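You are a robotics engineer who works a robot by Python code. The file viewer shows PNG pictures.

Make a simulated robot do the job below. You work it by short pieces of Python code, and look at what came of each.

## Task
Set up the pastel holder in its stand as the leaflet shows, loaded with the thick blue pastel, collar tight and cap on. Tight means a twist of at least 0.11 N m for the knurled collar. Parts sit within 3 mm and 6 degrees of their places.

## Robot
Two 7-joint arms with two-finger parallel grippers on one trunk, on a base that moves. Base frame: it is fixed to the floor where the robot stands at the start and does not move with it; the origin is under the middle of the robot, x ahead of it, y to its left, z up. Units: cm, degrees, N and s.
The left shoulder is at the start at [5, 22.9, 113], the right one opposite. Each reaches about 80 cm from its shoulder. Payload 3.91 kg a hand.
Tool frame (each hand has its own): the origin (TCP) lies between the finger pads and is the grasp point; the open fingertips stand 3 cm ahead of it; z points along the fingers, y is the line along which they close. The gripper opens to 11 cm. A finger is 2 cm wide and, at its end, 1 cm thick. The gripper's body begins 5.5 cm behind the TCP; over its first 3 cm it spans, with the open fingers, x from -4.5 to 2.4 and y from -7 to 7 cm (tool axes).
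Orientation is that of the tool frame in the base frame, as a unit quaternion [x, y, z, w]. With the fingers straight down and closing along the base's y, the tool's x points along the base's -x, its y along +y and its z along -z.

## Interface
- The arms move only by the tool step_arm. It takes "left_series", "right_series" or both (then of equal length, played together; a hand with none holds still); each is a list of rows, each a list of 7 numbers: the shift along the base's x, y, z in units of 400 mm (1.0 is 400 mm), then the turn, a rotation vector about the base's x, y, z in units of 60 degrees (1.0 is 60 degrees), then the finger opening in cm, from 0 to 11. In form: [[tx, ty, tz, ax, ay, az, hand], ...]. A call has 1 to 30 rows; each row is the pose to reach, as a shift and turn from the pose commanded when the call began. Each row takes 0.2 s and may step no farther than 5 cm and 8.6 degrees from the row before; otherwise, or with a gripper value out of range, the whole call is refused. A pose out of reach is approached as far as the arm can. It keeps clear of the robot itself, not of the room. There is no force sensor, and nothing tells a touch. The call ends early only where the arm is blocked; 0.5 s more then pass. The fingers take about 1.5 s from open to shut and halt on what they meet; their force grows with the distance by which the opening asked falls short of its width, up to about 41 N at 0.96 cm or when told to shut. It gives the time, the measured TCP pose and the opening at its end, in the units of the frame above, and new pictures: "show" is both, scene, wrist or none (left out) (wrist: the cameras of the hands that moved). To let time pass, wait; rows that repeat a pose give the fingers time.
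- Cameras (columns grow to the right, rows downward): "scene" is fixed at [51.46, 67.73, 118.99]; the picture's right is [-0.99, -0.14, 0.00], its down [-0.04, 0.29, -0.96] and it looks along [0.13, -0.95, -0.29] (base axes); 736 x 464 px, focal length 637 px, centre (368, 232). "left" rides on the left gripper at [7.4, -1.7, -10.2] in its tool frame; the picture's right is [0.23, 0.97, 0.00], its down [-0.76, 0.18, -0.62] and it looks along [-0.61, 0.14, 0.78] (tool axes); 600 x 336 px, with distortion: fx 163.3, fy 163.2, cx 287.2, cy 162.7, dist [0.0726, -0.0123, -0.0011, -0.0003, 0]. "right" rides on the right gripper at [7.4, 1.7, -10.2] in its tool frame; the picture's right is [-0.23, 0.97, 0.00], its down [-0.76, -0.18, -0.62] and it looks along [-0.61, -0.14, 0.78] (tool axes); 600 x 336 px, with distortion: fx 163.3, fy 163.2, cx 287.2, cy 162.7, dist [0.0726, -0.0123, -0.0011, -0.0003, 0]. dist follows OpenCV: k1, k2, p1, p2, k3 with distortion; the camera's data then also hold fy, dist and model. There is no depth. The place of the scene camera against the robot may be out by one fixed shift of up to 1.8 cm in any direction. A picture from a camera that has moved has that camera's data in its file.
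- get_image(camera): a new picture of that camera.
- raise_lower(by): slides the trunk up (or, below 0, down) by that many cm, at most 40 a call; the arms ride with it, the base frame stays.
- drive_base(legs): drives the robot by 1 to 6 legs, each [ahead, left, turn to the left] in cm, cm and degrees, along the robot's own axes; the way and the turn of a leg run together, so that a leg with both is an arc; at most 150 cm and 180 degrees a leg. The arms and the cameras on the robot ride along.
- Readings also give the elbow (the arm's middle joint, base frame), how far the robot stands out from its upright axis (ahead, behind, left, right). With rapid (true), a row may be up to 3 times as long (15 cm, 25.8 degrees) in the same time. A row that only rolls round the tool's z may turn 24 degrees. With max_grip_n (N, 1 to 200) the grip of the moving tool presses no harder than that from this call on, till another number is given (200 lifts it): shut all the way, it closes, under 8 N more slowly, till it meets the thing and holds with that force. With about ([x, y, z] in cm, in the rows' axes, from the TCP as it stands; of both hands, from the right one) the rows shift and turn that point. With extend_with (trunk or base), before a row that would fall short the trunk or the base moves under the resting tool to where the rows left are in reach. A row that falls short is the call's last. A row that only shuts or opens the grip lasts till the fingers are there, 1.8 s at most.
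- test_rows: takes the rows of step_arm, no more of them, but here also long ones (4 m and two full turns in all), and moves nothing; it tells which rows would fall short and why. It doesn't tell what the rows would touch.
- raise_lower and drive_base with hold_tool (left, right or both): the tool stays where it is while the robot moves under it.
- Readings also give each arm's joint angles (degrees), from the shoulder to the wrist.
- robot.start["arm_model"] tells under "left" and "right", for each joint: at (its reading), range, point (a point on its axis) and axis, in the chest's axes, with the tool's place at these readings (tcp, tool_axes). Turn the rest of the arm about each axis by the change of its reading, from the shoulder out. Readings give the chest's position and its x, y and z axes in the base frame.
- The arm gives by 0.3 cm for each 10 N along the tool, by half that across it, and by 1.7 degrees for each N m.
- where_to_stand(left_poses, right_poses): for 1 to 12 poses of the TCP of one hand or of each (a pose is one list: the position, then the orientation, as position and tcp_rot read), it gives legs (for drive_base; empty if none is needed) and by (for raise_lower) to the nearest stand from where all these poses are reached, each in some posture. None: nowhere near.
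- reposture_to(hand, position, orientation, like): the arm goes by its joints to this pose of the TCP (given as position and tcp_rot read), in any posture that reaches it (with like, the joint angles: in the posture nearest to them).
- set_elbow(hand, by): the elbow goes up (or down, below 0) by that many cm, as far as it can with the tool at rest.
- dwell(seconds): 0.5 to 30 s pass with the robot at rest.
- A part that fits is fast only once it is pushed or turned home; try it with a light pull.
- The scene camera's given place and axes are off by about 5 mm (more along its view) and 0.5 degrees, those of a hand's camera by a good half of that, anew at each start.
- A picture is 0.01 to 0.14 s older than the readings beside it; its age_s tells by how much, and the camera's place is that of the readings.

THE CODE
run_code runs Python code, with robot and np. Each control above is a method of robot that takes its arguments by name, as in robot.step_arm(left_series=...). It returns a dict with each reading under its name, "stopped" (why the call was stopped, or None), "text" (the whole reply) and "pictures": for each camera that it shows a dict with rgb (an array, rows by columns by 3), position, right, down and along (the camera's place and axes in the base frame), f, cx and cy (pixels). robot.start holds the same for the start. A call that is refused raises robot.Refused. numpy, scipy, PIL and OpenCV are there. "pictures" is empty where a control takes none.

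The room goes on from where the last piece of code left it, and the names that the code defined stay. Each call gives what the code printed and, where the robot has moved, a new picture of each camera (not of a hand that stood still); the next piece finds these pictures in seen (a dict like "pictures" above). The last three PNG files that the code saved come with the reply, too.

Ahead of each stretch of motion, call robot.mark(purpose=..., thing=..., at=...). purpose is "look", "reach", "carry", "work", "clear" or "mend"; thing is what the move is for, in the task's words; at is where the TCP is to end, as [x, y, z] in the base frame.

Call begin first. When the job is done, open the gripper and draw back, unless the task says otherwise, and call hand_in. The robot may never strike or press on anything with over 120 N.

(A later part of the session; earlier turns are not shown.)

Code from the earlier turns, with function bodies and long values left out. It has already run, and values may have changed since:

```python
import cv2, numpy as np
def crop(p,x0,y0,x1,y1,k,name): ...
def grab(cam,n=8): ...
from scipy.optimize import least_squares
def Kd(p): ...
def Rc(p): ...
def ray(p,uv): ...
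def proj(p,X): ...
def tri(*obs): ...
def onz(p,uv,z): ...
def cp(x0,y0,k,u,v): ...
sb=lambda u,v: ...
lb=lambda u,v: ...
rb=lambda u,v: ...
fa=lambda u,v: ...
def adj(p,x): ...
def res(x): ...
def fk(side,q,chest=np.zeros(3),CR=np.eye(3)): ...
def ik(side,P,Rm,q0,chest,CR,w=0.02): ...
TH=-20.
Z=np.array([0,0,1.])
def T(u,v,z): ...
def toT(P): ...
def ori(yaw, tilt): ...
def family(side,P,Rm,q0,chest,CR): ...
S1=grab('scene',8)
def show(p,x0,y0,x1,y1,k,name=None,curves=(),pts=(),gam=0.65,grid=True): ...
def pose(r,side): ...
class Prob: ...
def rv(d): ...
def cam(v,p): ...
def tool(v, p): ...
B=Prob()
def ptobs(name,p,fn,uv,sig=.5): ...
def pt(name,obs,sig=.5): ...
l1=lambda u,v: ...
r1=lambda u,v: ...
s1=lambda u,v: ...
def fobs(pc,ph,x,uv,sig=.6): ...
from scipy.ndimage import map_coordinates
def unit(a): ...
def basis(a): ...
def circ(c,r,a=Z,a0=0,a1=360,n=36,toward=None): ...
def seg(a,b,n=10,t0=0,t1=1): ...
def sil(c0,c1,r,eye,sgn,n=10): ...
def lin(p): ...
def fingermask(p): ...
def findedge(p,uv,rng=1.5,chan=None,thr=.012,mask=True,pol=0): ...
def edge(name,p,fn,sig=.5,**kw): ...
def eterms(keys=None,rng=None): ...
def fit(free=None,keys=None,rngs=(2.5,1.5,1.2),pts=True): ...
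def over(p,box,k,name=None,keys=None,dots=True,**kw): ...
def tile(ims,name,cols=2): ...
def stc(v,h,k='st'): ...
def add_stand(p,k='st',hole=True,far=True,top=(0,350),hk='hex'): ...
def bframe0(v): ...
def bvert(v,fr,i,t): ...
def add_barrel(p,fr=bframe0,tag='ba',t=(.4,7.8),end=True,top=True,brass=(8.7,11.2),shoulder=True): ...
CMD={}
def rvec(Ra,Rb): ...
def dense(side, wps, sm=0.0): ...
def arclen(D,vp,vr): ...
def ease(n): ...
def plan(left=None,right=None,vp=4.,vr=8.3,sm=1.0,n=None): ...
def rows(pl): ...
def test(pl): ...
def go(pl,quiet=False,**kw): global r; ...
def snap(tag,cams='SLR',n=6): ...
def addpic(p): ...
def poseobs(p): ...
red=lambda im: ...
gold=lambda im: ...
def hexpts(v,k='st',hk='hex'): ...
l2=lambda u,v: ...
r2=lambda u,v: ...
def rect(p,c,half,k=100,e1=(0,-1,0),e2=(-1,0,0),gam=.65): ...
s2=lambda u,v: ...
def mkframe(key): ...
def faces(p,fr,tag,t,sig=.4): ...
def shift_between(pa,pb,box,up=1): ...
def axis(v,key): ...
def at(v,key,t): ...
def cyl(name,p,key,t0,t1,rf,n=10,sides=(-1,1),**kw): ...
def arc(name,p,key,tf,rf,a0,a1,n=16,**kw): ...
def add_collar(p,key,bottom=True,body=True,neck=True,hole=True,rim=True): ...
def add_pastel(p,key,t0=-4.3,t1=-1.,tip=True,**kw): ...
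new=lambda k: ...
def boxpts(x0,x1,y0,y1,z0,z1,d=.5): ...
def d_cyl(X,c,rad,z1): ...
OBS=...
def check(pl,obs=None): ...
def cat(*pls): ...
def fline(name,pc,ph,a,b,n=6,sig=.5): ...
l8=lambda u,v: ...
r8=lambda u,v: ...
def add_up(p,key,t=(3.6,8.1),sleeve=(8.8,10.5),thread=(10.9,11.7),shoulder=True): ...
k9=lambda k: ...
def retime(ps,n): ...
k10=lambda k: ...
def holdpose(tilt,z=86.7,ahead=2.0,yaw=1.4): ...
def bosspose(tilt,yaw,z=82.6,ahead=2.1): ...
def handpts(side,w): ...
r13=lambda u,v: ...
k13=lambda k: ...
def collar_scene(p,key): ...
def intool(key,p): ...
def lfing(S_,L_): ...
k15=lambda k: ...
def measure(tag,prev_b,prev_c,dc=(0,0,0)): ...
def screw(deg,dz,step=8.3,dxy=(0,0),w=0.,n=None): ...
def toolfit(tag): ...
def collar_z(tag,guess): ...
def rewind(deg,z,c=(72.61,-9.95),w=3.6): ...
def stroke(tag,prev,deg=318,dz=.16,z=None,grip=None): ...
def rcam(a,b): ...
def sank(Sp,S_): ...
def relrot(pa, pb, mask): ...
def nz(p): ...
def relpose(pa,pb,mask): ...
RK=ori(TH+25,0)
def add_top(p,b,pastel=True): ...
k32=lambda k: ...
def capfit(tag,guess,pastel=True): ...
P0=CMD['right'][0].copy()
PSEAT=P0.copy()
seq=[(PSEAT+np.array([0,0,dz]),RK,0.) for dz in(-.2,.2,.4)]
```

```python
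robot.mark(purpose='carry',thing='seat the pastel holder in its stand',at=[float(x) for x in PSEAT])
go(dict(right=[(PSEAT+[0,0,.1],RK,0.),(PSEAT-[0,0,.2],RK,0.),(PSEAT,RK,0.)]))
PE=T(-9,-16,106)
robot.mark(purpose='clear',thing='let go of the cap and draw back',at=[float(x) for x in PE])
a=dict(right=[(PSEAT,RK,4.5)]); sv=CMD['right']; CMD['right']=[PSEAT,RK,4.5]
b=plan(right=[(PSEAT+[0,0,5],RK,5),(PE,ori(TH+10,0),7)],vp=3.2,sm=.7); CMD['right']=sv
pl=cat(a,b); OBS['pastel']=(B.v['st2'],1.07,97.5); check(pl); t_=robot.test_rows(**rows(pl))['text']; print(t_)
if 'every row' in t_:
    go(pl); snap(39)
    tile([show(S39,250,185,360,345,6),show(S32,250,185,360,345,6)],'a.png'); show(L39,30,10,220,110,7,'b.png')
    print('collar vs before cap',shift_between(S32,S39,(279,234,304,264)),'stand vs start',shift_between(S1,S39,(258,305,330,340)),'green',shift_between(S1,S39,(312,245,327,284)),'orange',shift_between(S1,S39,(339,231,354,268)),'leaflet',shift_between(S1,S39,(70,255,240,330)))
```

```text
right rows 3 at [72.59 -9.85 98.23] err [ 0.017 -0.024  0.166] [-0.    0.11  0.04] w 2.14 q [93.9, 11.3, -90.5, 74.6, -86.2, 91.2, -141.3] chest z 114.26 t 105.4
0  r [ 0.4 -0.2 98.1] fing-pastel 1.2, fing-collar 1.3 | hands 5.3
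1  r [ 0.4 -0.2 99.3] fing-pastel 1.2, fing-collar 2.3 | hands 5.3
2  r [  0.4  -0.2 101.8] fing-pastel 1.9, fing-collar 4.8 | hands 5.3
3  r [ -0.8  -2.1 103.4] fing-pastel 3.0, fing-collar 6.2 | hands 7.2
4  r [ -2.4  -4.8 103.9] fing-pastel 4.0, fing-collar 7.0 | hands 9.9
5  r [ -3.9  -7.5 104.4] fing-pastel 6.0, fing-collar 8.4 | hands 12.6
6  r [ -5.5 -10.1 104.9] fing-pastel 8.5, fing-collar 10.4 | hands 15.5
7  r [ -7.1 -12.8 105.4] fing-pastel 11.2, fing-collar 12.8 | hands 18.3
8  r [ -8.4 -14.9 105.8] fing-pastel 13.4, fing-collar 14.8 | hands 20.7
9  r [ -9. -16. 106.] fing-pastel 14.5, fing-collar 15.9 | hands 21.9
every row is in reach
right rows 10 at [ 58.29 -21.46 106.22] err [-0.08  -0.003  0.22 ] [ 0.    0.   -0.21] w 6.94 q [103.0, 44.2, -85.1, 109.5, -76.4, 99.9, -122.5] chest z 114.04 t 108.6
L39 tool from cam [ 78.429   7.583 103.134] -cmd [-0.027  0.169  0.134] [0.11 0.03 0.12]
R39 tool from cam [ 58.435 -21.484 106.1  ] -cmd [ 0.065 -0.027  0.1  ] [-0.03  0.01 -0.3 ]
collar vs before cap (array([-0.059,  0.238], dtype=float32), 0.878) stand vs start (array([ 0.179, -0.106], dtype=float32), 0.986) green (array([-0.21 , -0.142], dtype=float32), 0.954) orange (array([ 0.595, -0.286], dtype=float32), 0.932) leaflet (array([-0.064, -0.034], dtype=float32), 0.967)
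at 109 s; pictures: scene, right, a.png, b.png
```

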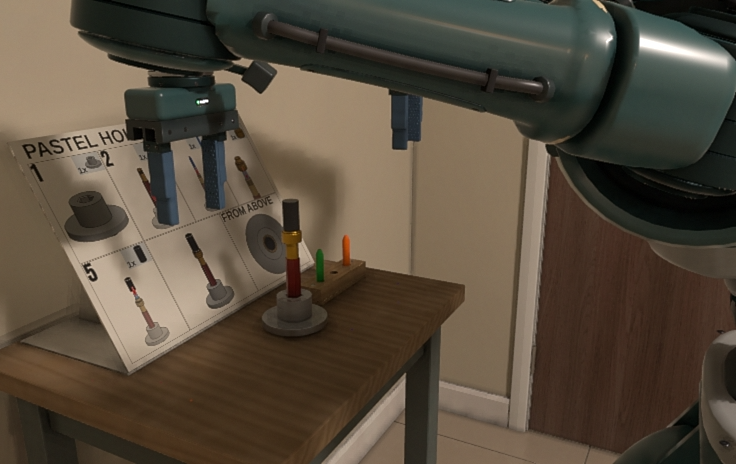

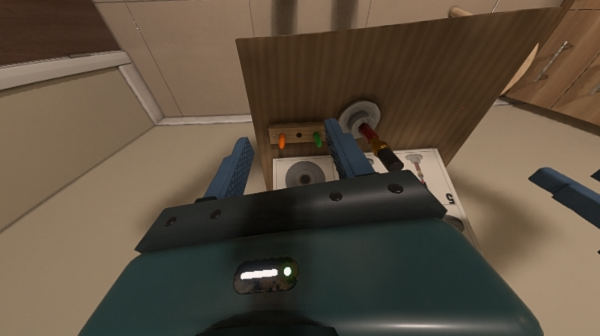

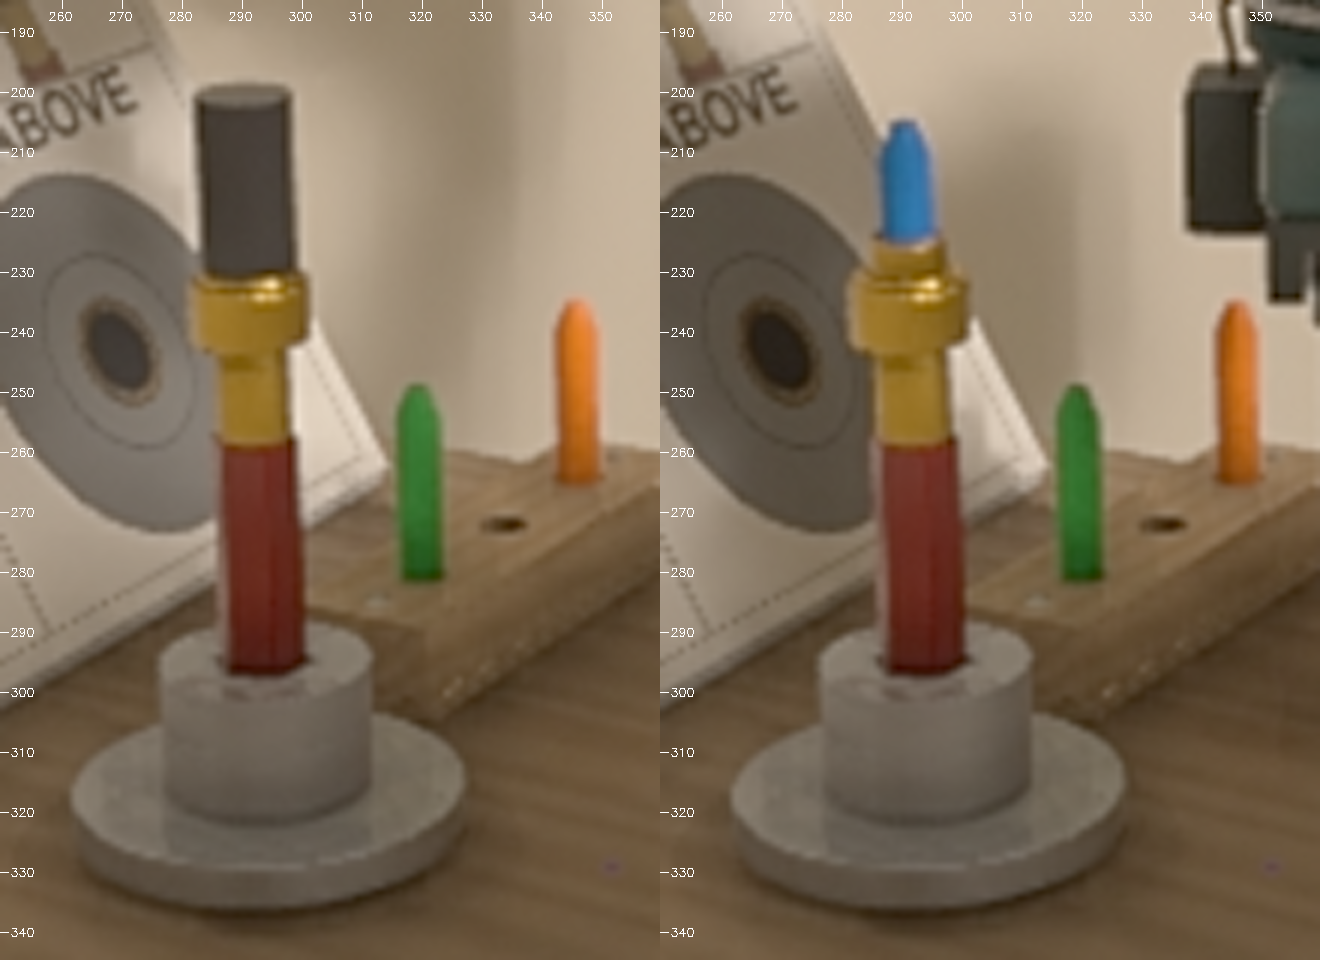

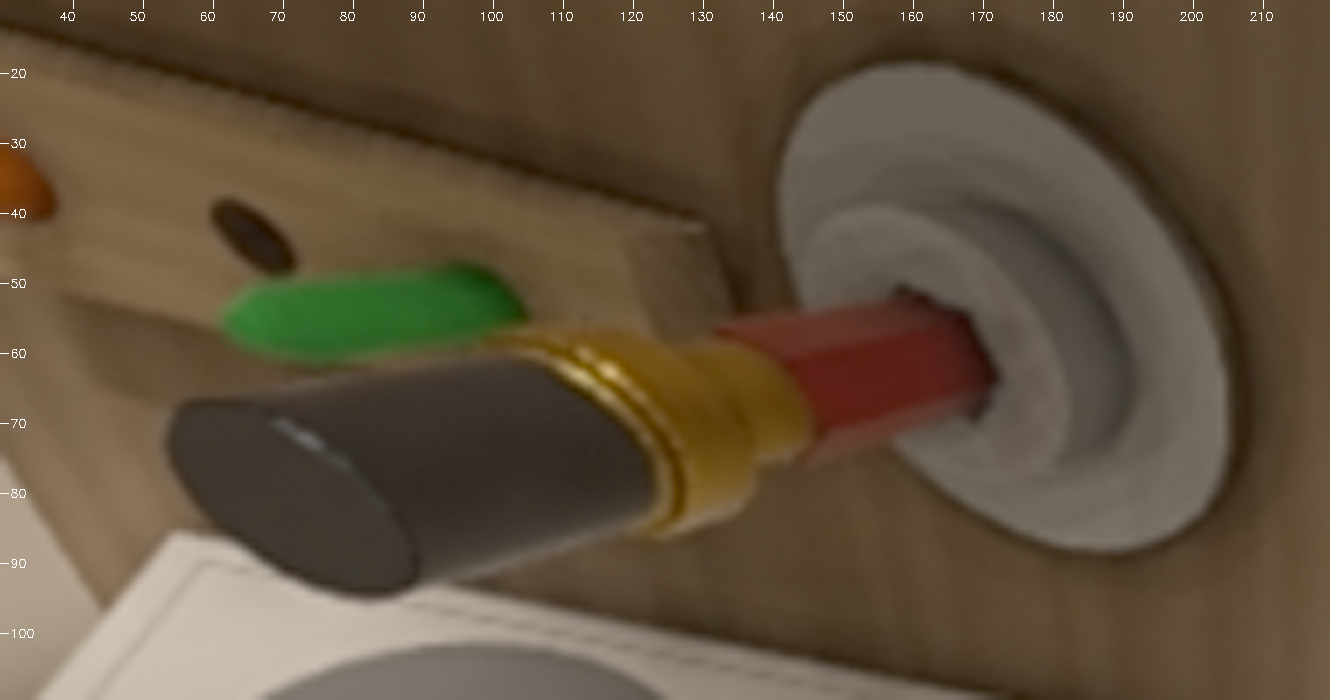

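```python
edge('st_disc',R39,lambda v,e:circ(stc(v,v['std'][1],'st2'),v['std'][0],Z,-100,100,40,e)); edge('st_top',R39,lambda v,e:circ(stc(v,v['std'][3],'st2'),v['std'][2],Z,-100,100,30,e)); poseobs(R39)
B.v['e_L39'][:]=B.v['e_L32']; add_stand(L39,'st2',hole=False,top=(-120,120))
fit(['e_L39','e_R39'],keys=lambda k:k.endswith('39'),rngs=(3,2,1.2))
def unwrap(p,b,t0,t1,name=None):
    # mean colour along the barrel's length against the angle round it (on a cylinder through the corners)
    o,a=axis(B.v,b); e=cam(B.v,p)['position']; a0=np.degrees(np.arctan2(*(e-o)[1::-1])); an=np.arange(a0-75,a0+75,.5); Rr=B.v['bad'][0]/np.sqrt(3)
    ts=np.linspace(t0,t1,40); X=o+ts[:,None,None]*a+Rr*np.stack([np.cos(np.radians(an)),np.sin(np.radians(an)),0*an],1)[None]
    uv=proj(cam(B.v,p),X.reshape(-1,3)); im=np.stack([map_coordinates(lin(p)[...,c],[uv[:,1],uv[:,0]],order=3) for c in range(3)],-1).reshape(len(ts),len(an),3)
    g=im.mean(0)[:,:2].sum(1); dg=np.abs(np.gradient(cv2.GaussianBlur(g[None].astype(np.float32),(0,0),3)[0]))
    from scipy.signal import find_peaks
    pk,_=find_peaks(dg,height=dg[40:-40].max()*.15,distance=30); print(p['id'],'view from %.0f'%a0,'edges at',[(round(float(an[i]),1),round(float((an[i]+30)%60-30),1)) for i in pk if abs(an[i]-a0)<55])
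    out=cv2.resize(np.clip(im**.6*330,0,255).astype(np.uint8),(1200,120),interpolation=cv2.INTER_CUBIC)
    for x in range(int(an[0]//10+1)*10,int(an[-1]),10): X_=int((x-an[0])*8); cv2.line(out,(X_,0),(X_,10),(255,255,255)); cv2.putText(out,str(x),(X_-12,24),0,.4,(255,255,255))
    cv2.putText(out,p['id'],(5,110),0,.6,(0,255,255)); return out
B.add('b39',B.v['b32'],[.05,.05,.1,1.5,1.5,6]); B.terms.append(('b39inhole',lambda v:(at(v,'b39',1.5)[:2]-v['st2'])/.03))
for p in(S39,L39): add_top(p,'b39',False)
for p in(S39,L39,R39): cyl('cap',p,'b39',13.2,15.8,lambda v:v['kd'][0],10,mask=False)
cyl('slv',S39,'b39',8.8,10.2,lambda v:v['br'][0],8)
fit(['b39'],keys=lambda k:k.startswith('b39'),rngs=(2,1.5,1.2)); print(B.v['b39'])
tile([unwrap(R8,'b8',4.5,8),unwrap(S8,'b8',4,8),unwrap(R15,'b15',3.3,5),unwrap(S39,'b39',4,8),unwrap(L39,'b39',4.5,8),unwrap(L32,'b32',4.5,8),unwrap(R39,'b39',5,8),unwrap(R36,'b35',4.5,7.5)],'a.png',1)
ims=[]
for p,k in((L39,'st2'),(R39,'st2'),(R36,'st2'),(L32,'st2'),(R8,'st'),(L8,'st')):
    im=rect(p,stc(B.v,B.v['std'][3],k),2.,120); an=np.radians(.5+60*np.arange(7)); h=1.6*np.stack([np.cos(an),np.sin(an)],1)
    for q in h: cv2.line(im,tuple((np.array([-q[1],-q[0]])*120*.85+240).astype(int)),tuple((np.array([-q[1],-q[0]])*120*1.1+240).astype(int)),(0,255,255),1)
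    ims.append(im)
tile(ims,'b.png',3)
```

```text
[72.596 -9.827 81.219  0.066 -0.114 -7.061]
R8 view from -136 edges at [(-181.0, -1.0), (-116.5, 3.5)]
S8 view from 105 edges at [(61.2, 1.2)]
R15 view from -167 edges at [(-177.7, 2.3), (-112.7, 7.3)]
code67:13: RuntimeWarning: invalid value encountered in power
  out=cv2.resize(np.clip(im**.6*330,0,255).astype(np.uint8),(1200,120),interpolation=cv2.INTER_CUBIC)
code67:13: RuntimeWarning: invalid value encountered in cast
  out=cv2.resize(np.clip(im**.6*330,0,255).astype(np.uint8),(1200,120),interpolation=cv2.INTER_CUBIC)
S39 view from 105 edges at [(54.7, -5.3), (113.7, -6.3), (144.2, 24.2)]
L39 view from 95 edges at [(55.4, -4.6), (120.4, 0.4)]
L32 view from 95 edges at [(54.4, -5.6), (120.4, 0.4)]
R39 view from -159 edges at [(-183.5, -3.5), (-138.5, -18.5), (-121.5, -1.5)]
R36 view from 171 edges at [(171.8, -8.2), (214.8, -25.2)]
at 109 s; pictures: a.png, b.png
```

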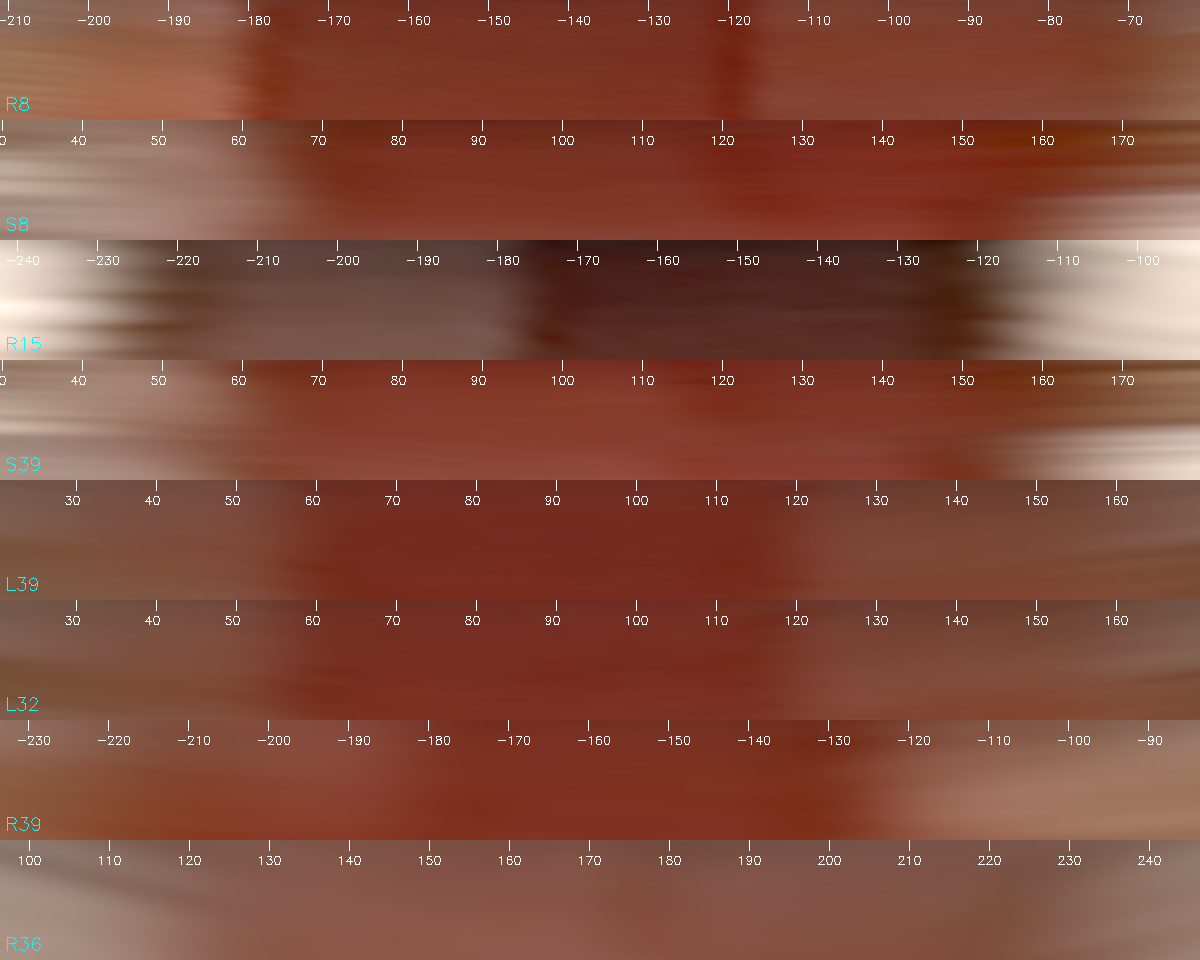

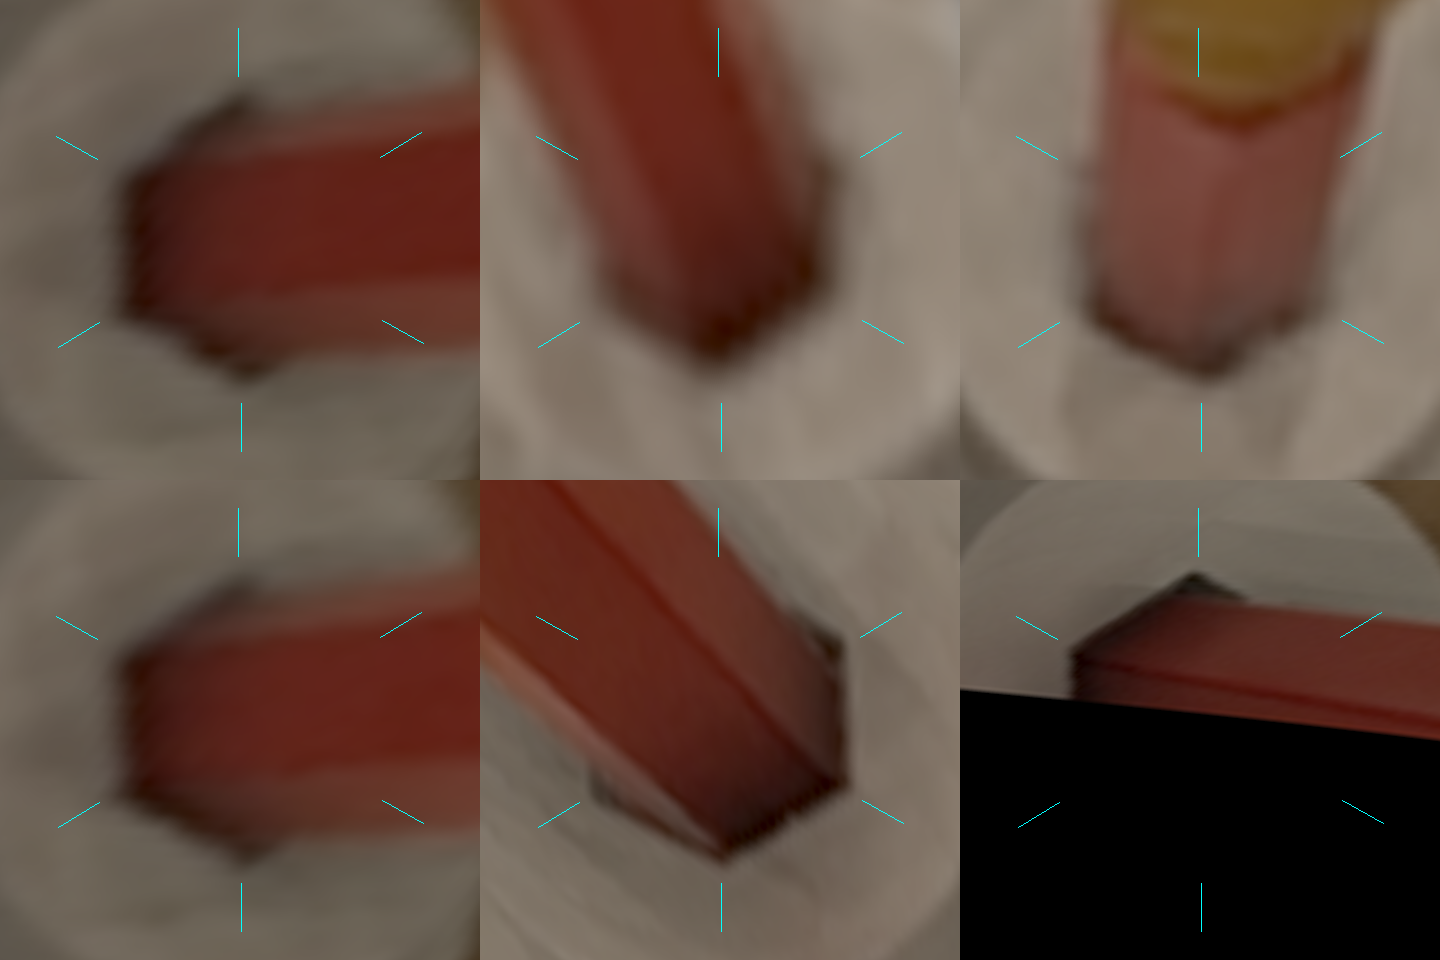

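```python
def prof_edges(p,rows_=range(163,178)):
    im=lin(p); out=[]
    for y in rows_:
        xs=np.arange(274,312,.05); g=map_coordinates(im[...,1],[np.full_like(xs,y),xs],order=3); d=np.gradient(cv2.GaussianBlur(g[None].astype(np.float32),(0,0),8)[0]); c=281+(y-160)*.2
        def pk(a,b,sg): m=(xs>a)&(xs<b); return xs[m][(sg*d[m]).argmax()]
        out.append([pk(c-4,c+4,-1),pk(c+8,c+16,1),pk(c+17,c+24,1),y])
    return np.array(out)
def yaw_from(p):
    E=prof_edges(p).mean(0); c=cam(B.v,R15); az=[]
    for x in E[:3]: o,v_=ray(c,(x,E[3])); az.append(np.arctan2(v_[1],v_[0]))
    Rr=1.8/np.sqrt(3); D=np.linalg.norm(B.v['st']-o[:2]); a0=np.arctan2(*(B.v['st']-o[:2])[::-1])
    def f(x):
        cen=o[:2]+D*np.array([np.cos(a0+x[0]),np.sin(a0+x[0])]); an=np.radians(x[1]+np.array([180,120])); P_=cen+Rr*np.stack([np.cos(an),np.sin(an)],1)-o[:2]
        return (np.arctan2(P_[:,1],P_[:,0])-np.array(az[1:]))*1000
    return E[:3].round(2),least_squares(f,[0,0]).x[1].round(1)
for p in(R14,R15,R16,R17,R19,R22,R24,R25,R26,R27,R28,R29,R30,R31): print(p['id'],*yaw_from(p))
# hole angle from the sharpest views, sides fitted one by one
for p in(R2,L4):
    B.add('hx',[1.15,0.5],[.2,10]); 
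    for i in range(6):
        B.add('hs%d'%i,0.,.1)
        edge('hq%d'%i,p,lambda v,e,i=i:(lambda h:seg(h[i],h[i+1],8,.18,.82)+v['hs%d'%i][0]*unit((h[i]+h[i+1])/2-h[:6].mean(0)))(hexpts(v,'st','hx')),sig=.3)
    fit(['hx']+['hs%d'%i for i in range(6)],keys=lambda k:k.startswith('hq') and k.endswith(p['id']),rngs=(1.5,1,1),pts=False); print(p['id'],B.v['hx'],B.sd['hx'])
tile([rect(p,stc(B.v,B.v['std'][3],'st'),1.6,150) for p in(R2,L4,R9,L9,L8,R8)],'a.png',3)
```

```text
R14 [282.46 294.63 302.83] -1.2
R15 [282.23 294.4  302.67] -0.9
R16 [282.1  294.25 302.49] -1.1
R17 [282.23 295.06 302.9 ] -3.5
R19 [281.42 294.96 302.59] -4.8
R22 [281.56 295.33 302.9 ] -5.1
R24 [281.39 295.26 302.89] -4.7
R25 [282.14 295.1  302.92] -3.6
R26 [281.95 295.13 302.9 ] -3.9
R27 [281.98 293.9  302.38] 0.3
R28 [280.96 295.45 302.89] -5.9
R29 [281.68 295.21 302.83] -4.8
R30 [281.52 294.99 302.68] -4.5
R31 [280.84 295.6  302.81] -7.2
R2 [1.098 0.372] [0.047 2.149]
L4 [1.23  2.161] [0.047 1.722]
at 109 s; pictures: a.png
```

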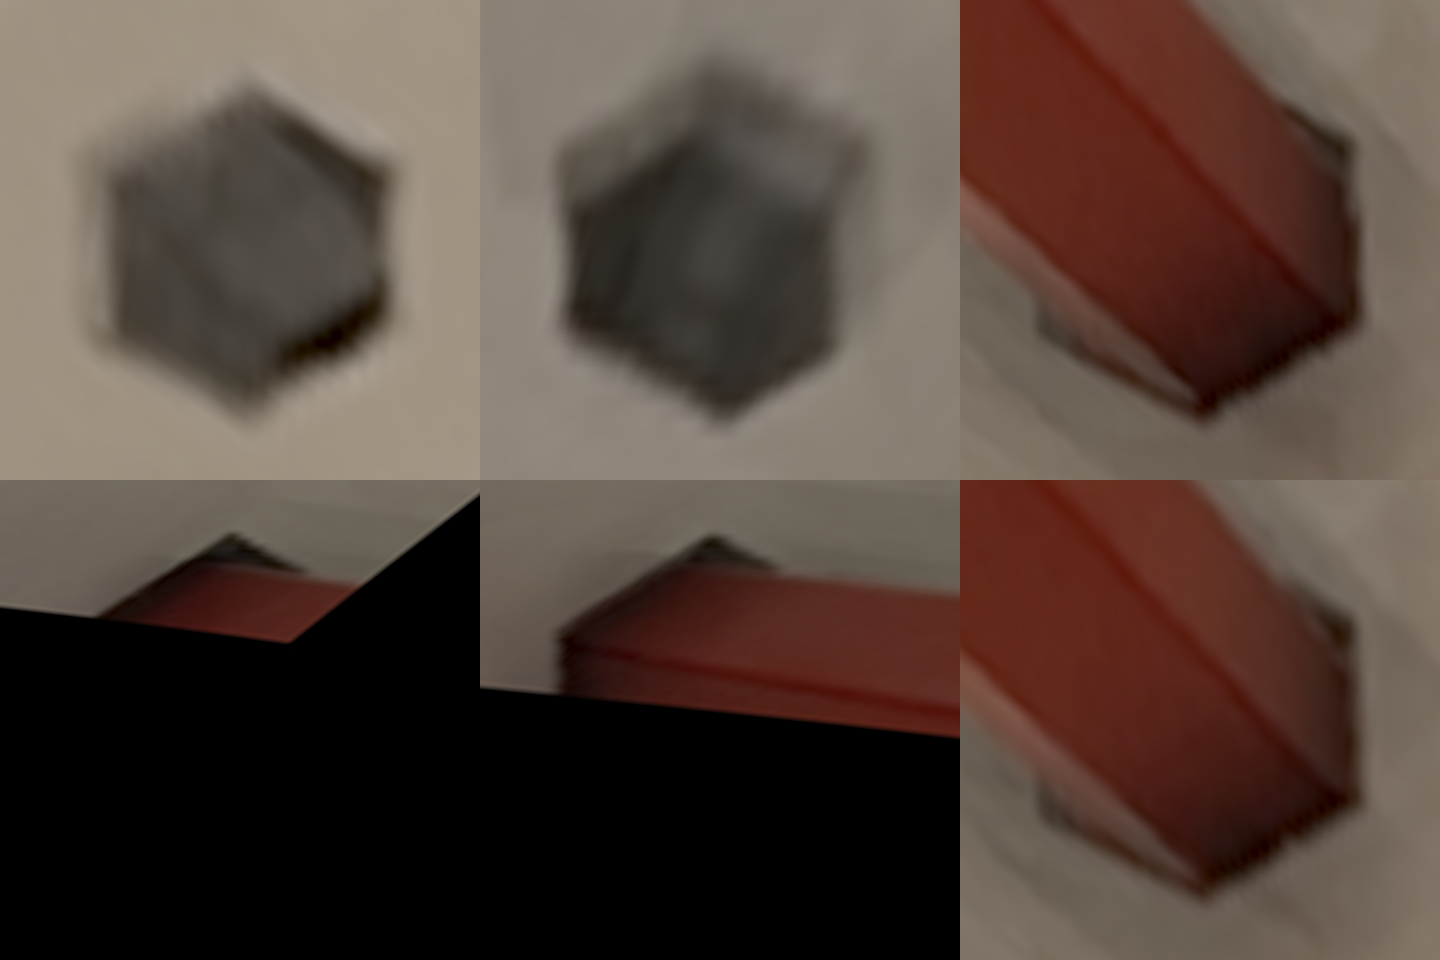

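Request:
hand_in()

```text
Handed in.
```

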